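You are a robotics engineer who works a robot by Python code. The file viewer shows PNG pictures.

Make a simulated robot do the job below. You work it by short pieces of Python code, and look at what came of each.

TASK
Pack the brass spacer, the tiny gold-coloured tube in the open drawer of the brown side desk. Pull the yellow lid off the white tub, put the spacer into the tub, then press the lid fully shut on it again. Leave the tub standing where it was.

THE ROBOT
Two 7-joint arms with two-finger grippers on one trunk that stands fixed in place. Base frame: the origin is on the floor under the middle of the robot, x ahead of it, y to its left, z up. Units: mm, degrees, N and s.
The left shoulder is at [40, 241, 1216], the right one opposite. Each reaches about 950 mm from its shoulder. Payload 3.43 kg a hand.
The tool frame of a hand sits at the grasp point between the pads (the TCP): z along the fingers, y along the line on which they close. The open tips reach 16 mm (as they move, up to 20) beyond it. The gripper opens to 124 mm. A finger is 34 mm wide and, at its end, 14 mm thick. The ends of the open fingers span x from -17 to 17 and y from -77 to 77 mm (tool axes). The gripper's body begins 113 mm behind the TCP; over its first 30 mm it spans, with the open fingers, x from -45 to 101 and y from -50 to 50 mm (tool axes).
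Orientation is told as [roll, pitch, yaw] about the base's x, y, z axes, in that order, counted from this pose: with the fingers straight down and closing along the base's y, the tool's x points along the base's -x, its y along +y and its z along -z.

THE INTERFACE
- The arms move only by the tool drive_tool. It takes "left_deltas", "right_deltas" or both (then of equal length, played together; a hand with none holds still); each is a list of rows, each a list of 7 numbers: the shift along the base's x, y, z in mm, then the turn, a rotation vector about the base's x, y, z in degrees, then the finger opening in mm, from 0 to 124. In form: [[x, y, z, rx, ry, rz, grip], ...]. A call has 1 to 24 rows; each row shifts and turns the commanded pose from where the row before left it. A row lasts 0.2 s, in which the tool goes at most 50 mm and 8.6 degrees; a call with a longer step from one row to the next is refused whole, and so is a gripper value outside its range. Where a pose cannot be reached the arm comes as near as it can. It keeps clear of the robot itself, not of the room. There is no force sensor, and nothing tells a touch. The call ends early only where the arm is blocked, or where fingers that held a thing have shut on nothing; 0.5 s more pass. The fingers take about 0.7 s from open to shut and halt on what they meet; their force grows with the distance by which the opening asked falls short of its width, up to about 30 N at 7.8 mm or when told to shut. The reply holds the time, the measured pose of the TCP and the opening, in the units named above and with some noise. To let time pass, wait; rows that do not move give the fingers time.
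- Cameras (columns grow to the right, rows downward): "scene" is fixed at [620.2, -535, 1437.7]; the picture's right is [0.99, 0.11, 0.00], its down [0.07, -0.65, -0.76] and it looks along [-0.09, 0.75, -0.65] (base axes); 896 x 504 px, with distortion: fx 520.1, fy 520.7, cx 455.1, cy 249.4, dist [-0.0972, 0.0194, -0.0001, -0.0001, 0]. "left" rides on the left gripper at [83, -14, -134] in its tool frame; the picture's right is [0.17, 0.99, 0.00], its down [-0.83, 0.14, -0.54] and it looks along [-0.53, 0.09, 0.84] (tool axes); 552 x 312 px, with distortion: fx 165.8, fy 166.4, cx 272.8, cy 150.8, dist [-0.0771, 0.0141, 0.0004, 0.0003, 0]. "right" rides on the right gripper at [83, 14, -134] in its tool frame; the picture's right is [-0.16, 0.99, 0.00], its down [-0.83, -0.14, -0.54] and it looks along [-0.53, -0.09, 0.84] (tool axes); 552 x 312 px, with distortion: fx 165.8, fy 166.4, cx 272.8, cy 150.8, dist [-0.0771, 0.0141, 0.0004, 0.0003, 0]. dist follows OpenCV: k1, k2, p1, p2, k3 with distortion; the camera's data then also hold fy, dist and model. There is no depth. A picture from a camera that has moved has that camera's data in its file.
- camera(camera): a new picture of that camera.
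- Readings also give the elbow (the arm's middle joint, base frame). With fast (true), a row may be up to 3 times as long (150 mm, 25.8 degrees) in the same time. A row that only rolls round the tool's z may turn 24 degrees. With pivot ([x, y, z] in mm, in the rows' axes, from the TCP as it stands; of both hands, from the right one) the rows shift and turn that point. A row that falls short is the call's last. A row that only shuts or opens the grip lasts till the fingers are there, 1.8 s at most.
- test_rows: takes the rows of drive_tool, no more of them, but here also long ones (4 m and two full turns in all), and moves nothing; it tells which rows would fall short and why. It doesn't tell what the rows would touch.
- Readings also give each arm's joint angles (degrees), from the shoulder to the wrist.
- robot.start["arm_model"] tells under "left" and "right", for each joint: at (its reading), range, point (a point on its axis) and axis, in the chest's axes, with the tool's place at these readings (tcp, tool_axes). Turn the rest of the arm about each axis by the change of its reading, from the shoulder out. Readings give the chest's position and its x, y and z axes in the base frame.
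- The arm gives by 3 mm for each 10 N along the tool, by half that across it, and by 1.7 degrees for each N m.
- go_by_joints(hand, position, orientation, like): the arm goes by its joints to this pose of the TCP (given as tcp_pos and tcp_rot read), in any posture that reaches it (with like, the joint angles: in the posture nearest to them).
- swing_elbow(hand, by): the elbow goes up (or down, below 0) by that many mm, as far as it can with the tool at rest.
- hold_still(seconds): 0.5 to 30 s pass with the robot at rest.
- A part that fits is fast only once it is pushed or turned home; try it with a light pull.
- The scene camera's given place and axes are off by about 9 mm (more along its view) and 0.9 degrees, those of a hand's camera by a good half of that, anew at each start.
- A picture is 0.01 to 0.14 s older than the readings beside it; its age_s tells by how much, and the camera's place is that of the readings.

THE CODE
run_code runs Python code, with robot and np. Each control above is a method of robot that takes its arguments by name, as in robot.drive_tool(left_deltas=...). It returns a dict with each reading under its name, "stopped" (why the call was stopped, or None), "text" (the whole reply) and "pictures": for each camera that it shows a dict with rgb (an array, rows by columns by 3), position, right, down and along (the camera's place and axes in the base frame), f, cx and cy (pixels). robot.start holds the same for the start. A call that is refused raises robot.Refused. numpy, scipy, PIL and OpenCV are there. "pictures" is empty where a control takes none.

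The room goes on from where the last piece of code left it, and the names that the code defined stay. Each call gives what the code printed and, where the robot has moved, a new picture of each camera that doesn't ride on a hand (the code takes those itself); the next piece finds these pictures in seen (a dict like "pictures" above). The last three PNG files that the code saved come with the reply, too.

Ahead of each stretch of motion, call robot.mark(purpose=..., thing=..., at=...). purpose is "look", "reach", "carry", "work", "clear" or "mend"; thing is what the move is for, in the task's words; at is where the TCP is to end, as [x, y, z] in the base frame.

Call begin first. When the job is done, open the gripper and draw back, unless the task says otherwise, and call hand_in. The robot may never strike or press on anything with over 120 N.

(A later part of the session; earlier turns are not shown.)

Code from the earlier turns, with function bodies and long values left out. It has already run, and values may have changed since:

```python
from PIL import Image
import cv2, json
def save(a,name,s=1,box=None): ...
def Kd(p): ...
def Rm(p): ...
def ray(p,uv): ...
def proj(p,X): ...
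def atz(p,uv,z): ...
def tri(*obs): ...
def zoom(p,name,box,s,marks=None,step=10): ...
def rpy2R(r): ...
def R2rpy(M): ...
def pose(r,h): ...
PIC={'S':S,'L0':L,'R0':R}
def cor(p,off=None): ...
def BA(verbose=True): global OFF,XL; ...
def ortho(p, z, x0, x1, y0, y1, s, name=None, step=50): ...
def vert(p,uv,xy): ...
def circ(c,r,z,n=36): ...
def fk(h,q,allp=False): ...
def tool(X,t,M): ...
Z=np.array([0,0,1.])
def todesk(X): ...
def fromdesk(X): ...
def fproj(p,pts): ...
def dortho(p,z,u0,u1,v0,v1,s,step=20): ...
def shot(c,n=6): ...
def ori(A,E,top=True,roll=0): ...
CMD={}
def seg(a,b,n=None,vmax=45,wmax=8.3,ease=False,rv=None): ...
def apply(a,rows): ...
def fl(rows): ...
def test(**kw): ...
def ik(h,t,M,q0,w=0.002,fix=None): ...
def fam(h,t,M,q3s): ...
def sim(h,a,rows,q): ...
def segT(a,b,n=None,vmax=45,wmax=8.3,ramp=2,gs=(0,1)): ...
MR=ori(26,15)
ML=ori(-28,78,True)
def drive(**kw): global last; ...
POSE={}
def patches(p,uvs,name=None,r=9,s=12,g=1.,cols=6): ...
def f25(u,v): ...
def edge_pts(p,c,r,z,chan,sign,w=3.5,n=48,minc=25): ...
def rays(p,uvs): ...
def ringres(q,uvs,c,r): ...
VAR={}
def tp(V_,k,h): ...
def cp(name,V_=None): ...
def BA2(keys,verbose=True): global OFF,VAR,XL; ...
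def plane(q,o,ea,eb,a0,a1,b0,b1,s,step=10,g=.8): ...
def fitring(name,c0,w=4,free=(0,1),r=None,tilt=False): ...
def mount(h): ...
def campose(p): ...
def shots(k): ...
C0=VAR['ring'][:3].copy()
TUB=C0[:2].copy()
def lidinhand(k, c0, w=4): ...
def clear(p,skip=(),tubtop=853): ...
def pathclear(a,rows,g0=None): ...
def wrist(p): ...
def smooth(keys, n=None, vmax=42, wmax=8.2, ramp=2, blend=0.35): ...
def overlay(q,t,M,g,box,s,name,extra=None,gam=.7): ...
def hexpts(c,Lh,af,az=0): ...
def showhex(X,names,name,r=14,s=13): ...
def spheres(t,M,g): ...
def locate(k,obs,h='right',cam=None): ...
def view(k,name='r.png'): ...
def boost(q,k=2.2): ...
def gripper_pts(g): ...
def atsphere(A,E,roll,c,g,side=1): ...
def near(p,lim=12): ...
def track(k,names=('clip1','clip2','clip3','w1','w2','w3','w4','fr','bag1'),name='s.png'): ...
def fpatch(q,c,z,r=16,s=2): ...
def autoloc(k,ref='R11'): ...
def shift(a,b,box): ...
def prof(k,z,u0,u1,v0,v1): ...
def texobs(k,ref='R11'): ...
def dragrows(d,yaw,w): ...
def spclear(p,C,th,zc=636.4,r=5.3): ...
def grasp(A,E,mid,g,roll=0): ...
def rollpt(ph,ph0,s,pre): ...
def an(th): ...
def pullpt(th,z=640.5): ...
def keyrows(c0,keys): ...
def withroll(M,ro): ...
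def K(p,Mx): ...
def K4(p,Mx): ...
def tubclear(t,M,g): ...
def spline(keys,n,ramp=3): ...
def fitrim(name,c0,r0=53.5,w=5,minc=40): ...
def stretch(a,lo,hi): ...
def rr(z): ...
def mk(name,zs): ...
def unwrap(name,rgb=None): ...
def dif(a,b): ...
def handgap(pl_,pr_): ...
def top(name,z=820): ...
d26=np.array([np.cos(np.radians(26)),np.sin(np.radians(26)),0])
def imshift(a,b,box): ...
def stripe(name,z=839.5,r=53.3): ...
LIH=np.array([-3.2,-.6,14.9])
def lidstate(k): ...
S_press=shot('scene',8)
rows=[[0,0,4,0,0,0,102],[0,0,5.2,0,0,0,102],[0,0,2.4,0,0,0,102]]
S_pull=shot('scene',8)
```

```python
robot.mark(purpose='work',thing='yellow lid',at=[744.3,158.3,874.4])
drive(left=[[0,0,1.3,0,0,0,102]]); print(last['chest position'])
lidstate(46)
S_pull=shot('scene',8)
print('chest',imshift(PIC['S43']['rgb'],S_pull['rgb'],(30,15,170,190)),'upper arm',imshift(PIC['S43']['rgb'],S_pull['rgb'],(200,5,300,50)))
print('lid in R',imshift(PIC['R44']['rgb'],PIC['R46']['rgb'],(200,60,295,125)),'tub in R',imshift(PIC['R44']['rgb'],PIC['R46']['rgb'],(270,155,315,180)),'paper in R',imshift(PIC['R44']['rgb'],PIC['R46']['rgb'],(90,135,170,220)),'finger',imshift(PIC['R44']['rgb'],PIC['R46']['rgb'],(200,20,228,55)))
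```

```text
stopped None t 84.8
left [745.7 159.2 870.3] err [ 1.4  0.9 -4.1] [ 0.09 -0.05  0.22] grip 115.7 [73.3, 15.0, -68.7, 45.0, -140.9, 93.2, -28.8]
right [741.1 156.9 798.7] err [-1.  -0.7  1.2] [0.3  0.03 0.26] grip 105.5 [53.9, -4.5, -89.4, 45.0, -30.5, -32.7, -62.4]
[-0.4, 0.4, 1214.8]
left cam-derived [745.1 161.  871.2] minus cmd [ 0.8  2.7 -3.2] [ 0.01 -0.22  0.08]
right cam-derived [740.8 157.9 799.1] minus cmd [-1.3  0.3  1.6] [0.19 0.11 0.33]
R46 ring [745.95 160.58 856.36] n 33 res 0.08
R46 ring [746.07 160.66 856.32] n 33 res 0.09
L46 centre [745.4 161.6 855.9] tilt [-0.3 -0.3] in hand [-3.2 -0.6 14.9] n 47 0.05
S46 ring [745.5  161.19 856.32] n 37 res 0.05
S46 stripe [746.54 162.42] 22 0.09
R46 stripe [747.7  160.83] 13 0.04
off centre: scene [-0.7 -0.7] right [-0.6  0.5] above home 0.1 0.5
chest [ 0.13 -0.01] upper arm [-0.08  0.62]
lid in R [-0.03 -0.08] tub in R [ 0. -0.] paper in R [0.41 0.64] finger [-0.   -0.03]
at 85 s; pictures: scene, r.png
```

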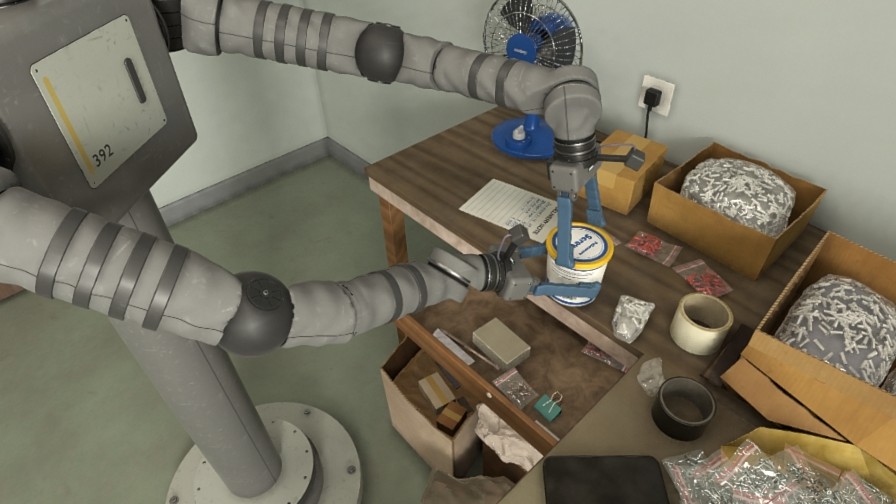

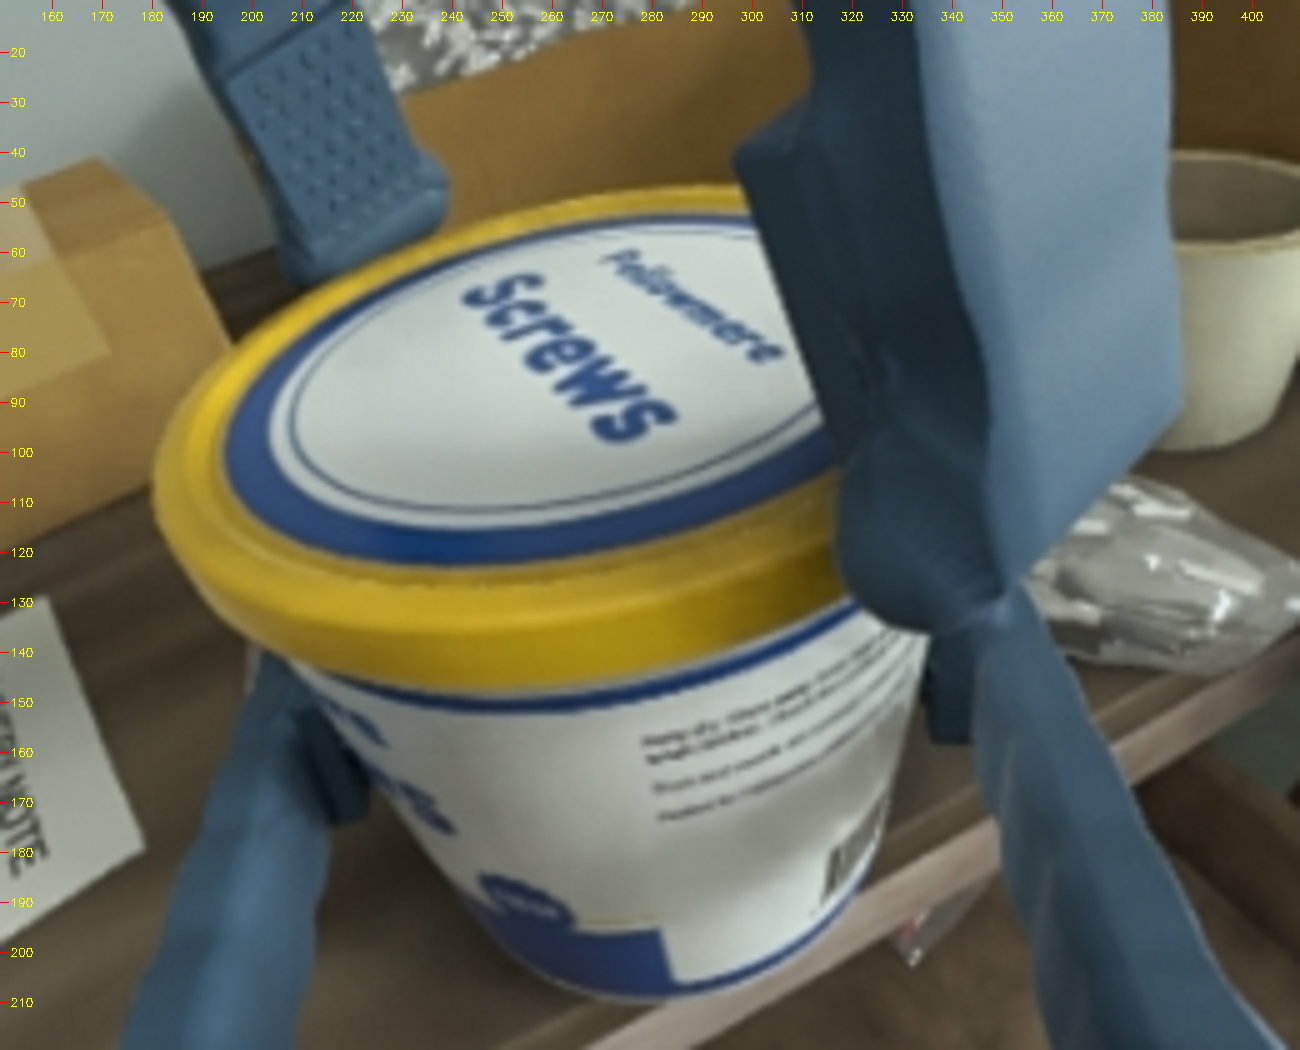

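```python
l=CMD['left']; c=CMD['right']
l1=[l[0]-Z*3,ML,124]; c1=[c[0],c[1],124]
LE=[l1[0]+np.array([-90,90,130.]),ML,124]
RE=[c1[0]-d26*165+np.array([10,-20,55.]),ori(22,18),124]
rowsL=[[0,0,-3,0,0,0,102],[0]*6+[124]]+spline([l1,[l1[0]+np.array([-4,3,42.]),ML,124],[l1[0]+np.array([-32,32,90.]),ML,124],LE],8,ramp=2)
rowsR=[[0]*6+[90],[0]*6+[124]]+spline([c1,[c1[0]-d26*40+Z*8,MR,124],[c1[0]-d26*85+Z*20,MR,124],RE],8,ramp=2)
print(np.round(rowsL,1)[:,:3]); pc=pathclear(c1,rowsR[2:]); print(pc)
print([clear(apply(c1,rowsR[2:2+i]))['tub'] for i in range(9)])
gaps=[handgap(apply(l,rowsL[:i]),apply(c,rowsR[:i])) for i in range(11)]; print(gaps)
r=test(left=rowsL,right=rowsR)
if 'every row' in r['text'] and min(gaps)>15 and pc['tub'][0]>3:
    robot.mark(purpose='clear',thing='white tub',at=[float(x) for x in LE[0]])
    drive(left=rowsL,right=rowsR); print(last['chest position'])
    shots(47)
    a=fitring('S47',C0); fitring('S0',C0); fitring('R47',C0); fitring('L47',C0); stripe('S47'); stripe('S0')
    zoom(np.hstack([PIC['S0']['rgb'][205:320,530:630],PIC['S47']['rgb'][205:320,530:630]]),'a.png',(0,0,200,115),8)
    Image.fromarray(dif(PIC['S0']['rgb'],PIC['S47']['rgb'])).resize((1792,1008),Image.BICUBIC).save('b.png')
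    Image.fromarray(np.vstack([PIC['R47']['rgb'],PIC['L47']['rgb']])).resize((1380,1560),Image.BICUBIC).save('c.png')
```

```text
[[  0.    0.   -3. ]
 [  0.    0.    0. ]
 [ -0.3  -0.   11.2]
 [ -1.9   1.3  21.8]
 [ -9.4   9.4  29.1]
 [-16.5  17.2  23.7]
 [-19.5  19.9  18.2]
 [-20.9  20.8  14.1]
 [-14.3  14.2   8.1]
 [ -7.2   7.1   3.9]]
{'floor': (147.8, 'tip+1', 1), 'side': (148.8, 'tip+1', 1), 'front': (130.8, 'body', 4), 'table': (114.5, 'back+1', 1), 'desk': (31.8, 'tip+1', 1), 'gbox': (124.4, 'body', 1), 'bag': (5.1, 'tip+1', 1), 'clip0': (186.0, 'tip+1', 4), 'clip1': (180.7, 'tip+1', 4), 'clip2': (174.9, 'tip+1', 4), 'clip3': (167.6, 'tip+1', 4), 'wire': (155.4, 'tip+1', 3), 'tub': (4.6, 'fin-1', 1)}
[(3.8, 'fin-1'), (6.2, 'fin-1'), (10.3, 'tip-1'), (23.6, 'tip-1'), (41.9, 'tip-1'), (59.5, 'tip-1'), (76.7, 'tip-1'), (88.8, 'tip-1'), (95.5, 'tip-1')]
[26.3, 26.3, 26.3, 35.4, 52.8, 75.2, 97.2, 113.4, 121.0, 126.8, 131.4]
every row is in reach
stopped None t 87.8
left [ 656.2  248.5 1000.4] err [ 1.9  0.2 -1. ] [ 0.04 -0.13  0.22] grip 123.9 [79.1, 39.8, -68.3, 81.7, -139.2, 111.2, -25.3]
right [603.7  66.  853.6] err [-0.1  0.8  1.1] [0.32 0.02 0.05] grip 123.6 [47.4, 20.6, -86.2, 99.3, -4.5, -67.2, -77.3]
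[-0.5, 0.4, 1214.8]
left cam-derived [ 654.4  249.4 1001.6] minus cmd [0.1 1.1 0.2] [-0.05 -0.25  0.1 ]
right cam-derived [603.8  66.3 854.2] minus cmd [-0.   1.1  1.7] [ 0.27  0.05 -0.05]
S47 ring [745.36 161.39 855.86] n 48 res 0.05
S0 ring [744.33 160.95 855.86] n 48 res 0.06
R47 ring [745.46 160.71 855.86] n 37 res 0.07
L47 ring [744.81 161.3  855.86] n 48 res 0.18
S47 stripe [745.53 161.94] 39 0.08
S0 stripe [744.57 161.4 ] 39 0.08
at 88 s; pictures: scene, a.png, b.png, c.png
```

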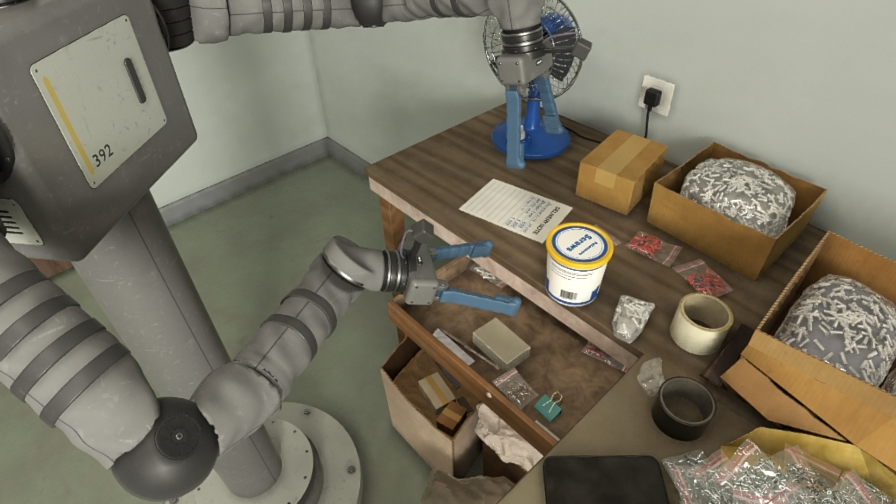

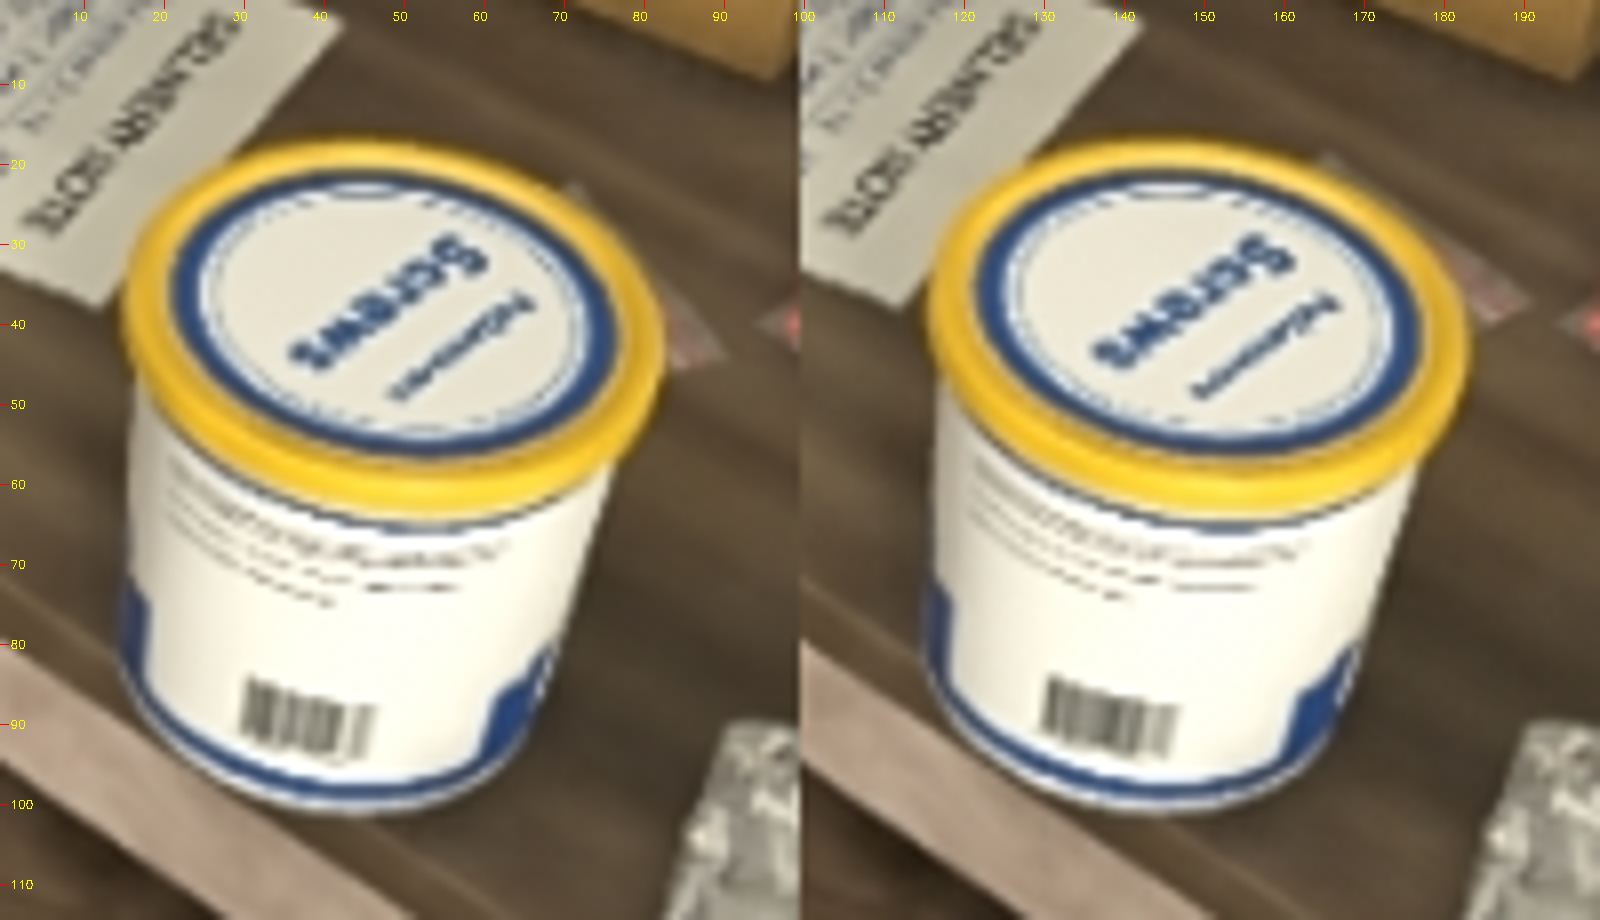

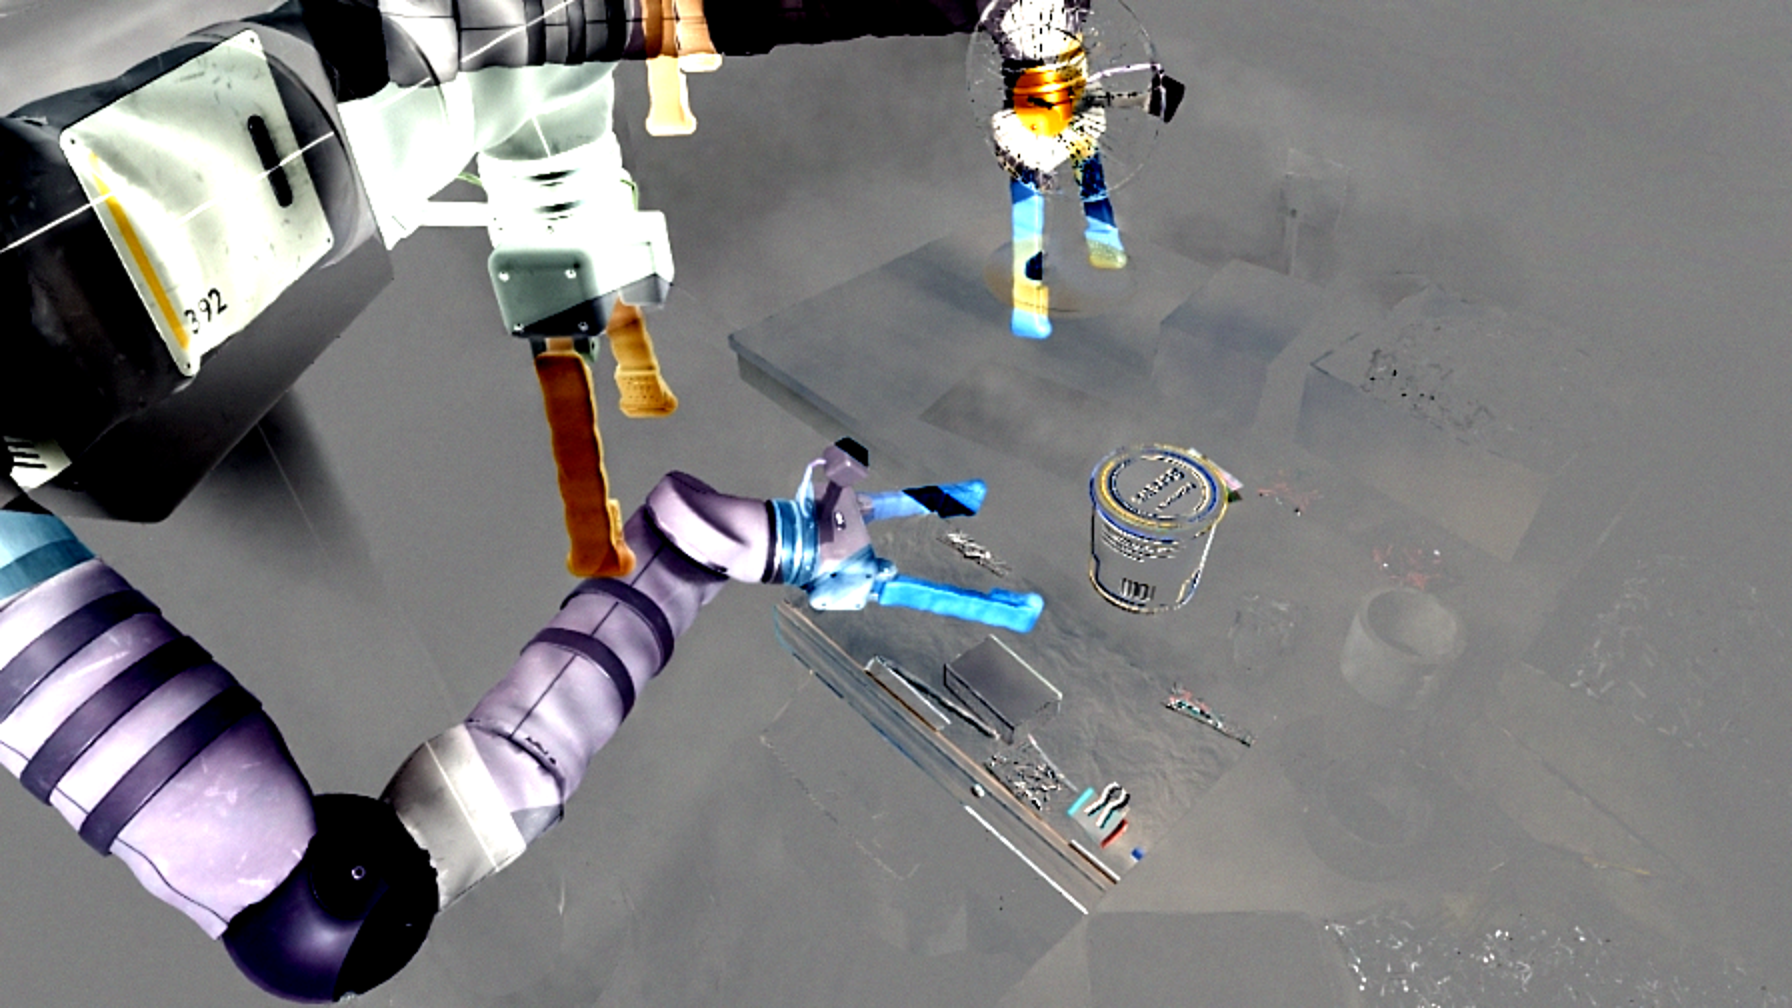

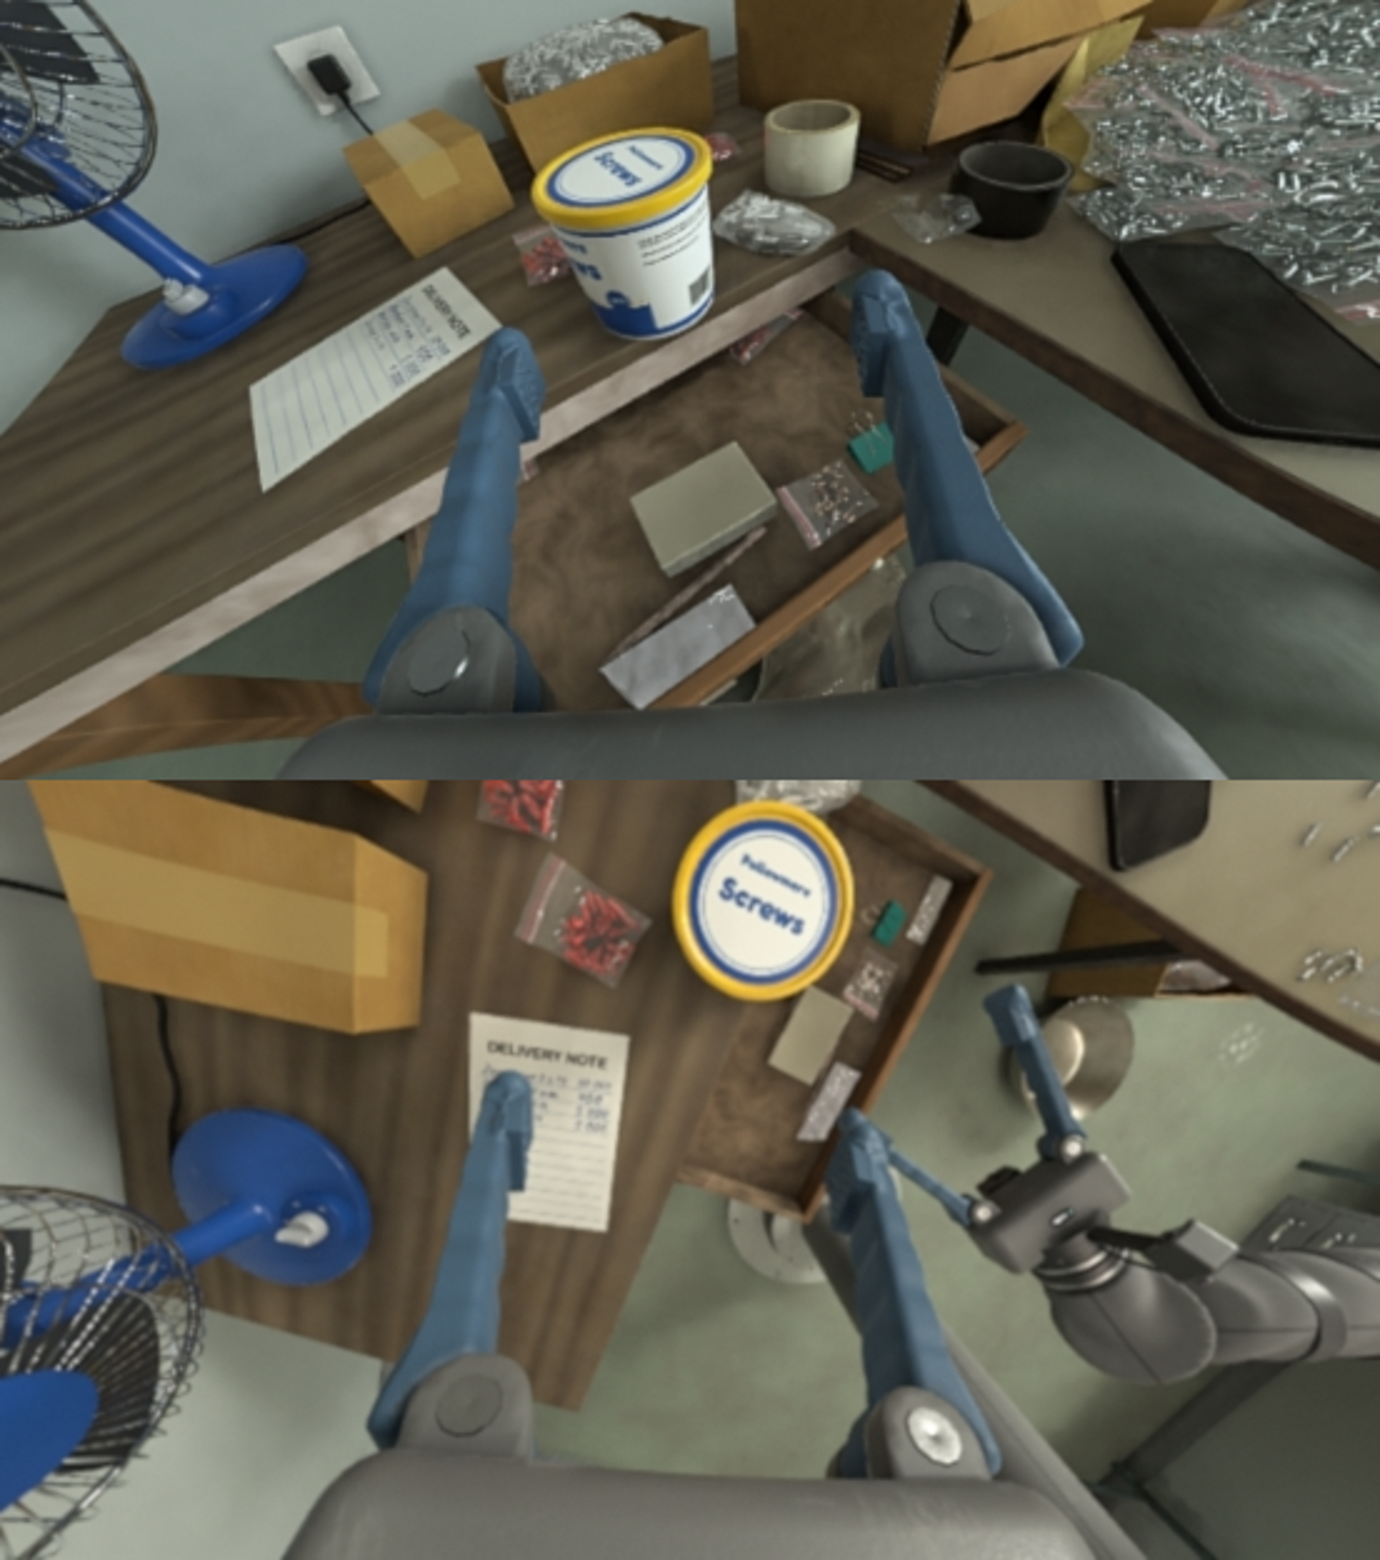

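```python
ex,ey=np.array([1.,0,0]),np.array([0,1.,0])
def tv(n):
    im=plane(cp(n),np.array([0,0,751.]),ex,ey,690,860,180,350,3,step=20).copy(); cv2.putText(im,n,(440,490),0,.8,(255,255,255),2); return im
Image.fromarray(np.vstack([np.hstack([tv(n) for n in ('L0','L1','L4')]),np.hstack([tv(n) for n in ('L5','L7','L47')])])).save('a.png')
def dv(n):
    im=plane(cp(n),np.array([0,0,640.]),ex,ey,660,790,-90,40,4,step=10).copy(); cv2.putText(im,n,(440,490),0,.8,(255,255,255),2); return im
Image.fromarray(np.hstack([dv('S0'),dv('S47')])).save('b.png')
zoom(np.hstack([PIC[n]['rgb'][215:260,580:630] for n in ('S0','S1','S3','S4','S5','S7')]),'c.png',(0,0,300,45),6)
```

```text
at 88 s; pictures: a.png, b.png, c.png
```

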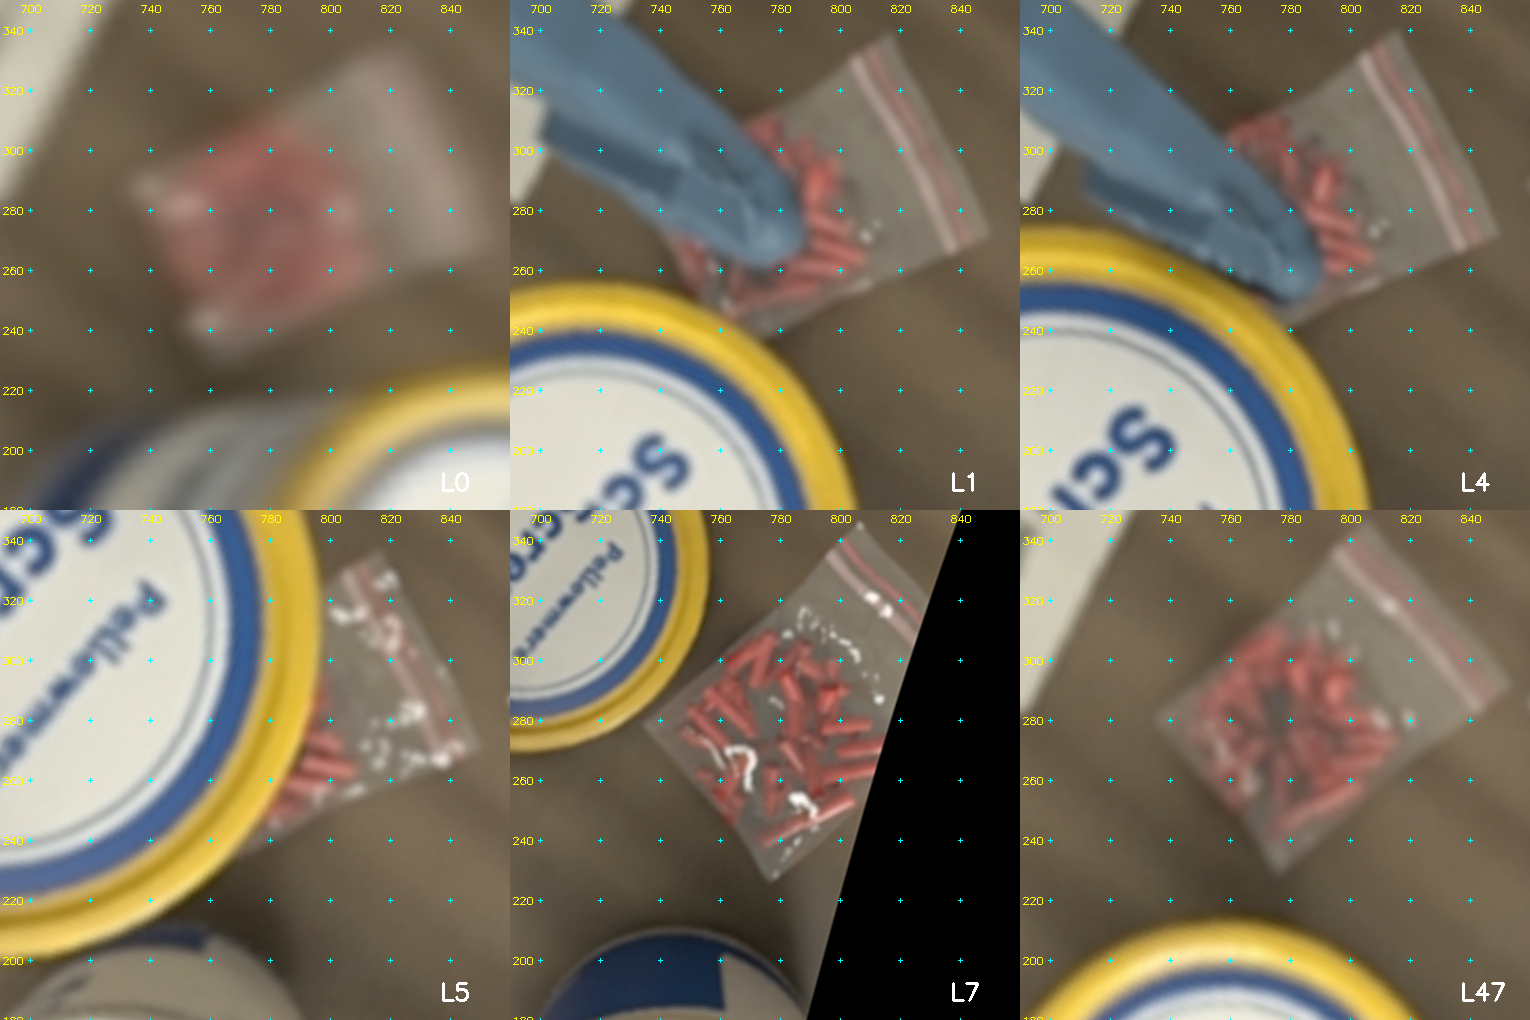

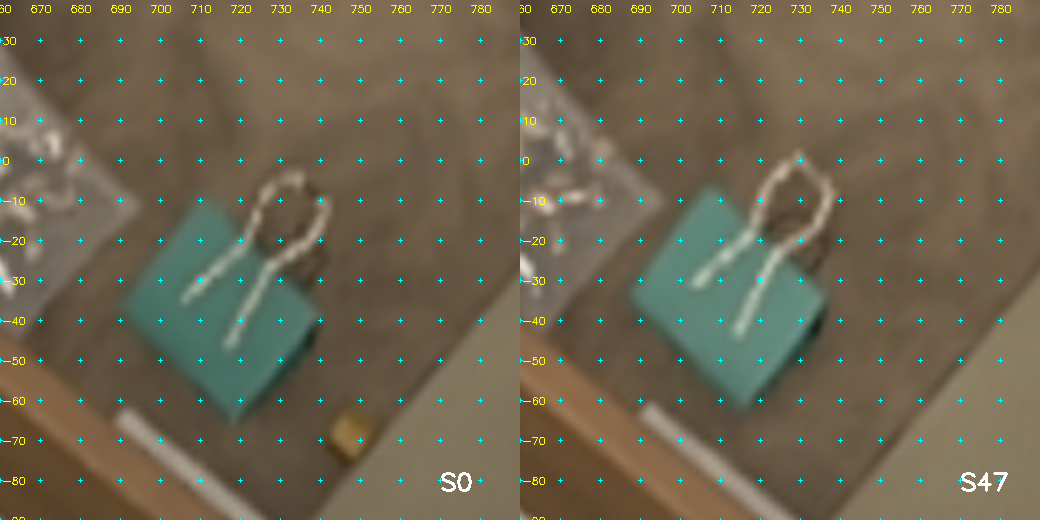

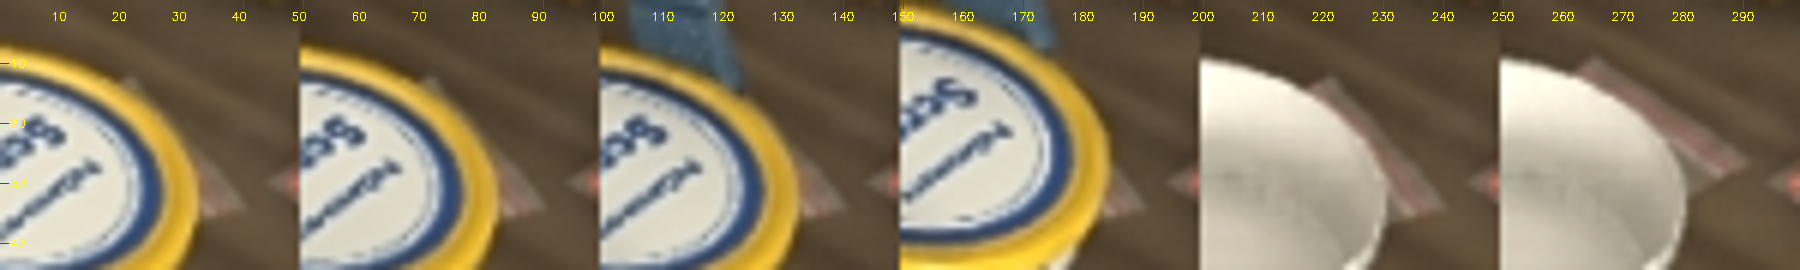

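Request:
hand_in()

```text
Handed in.
```

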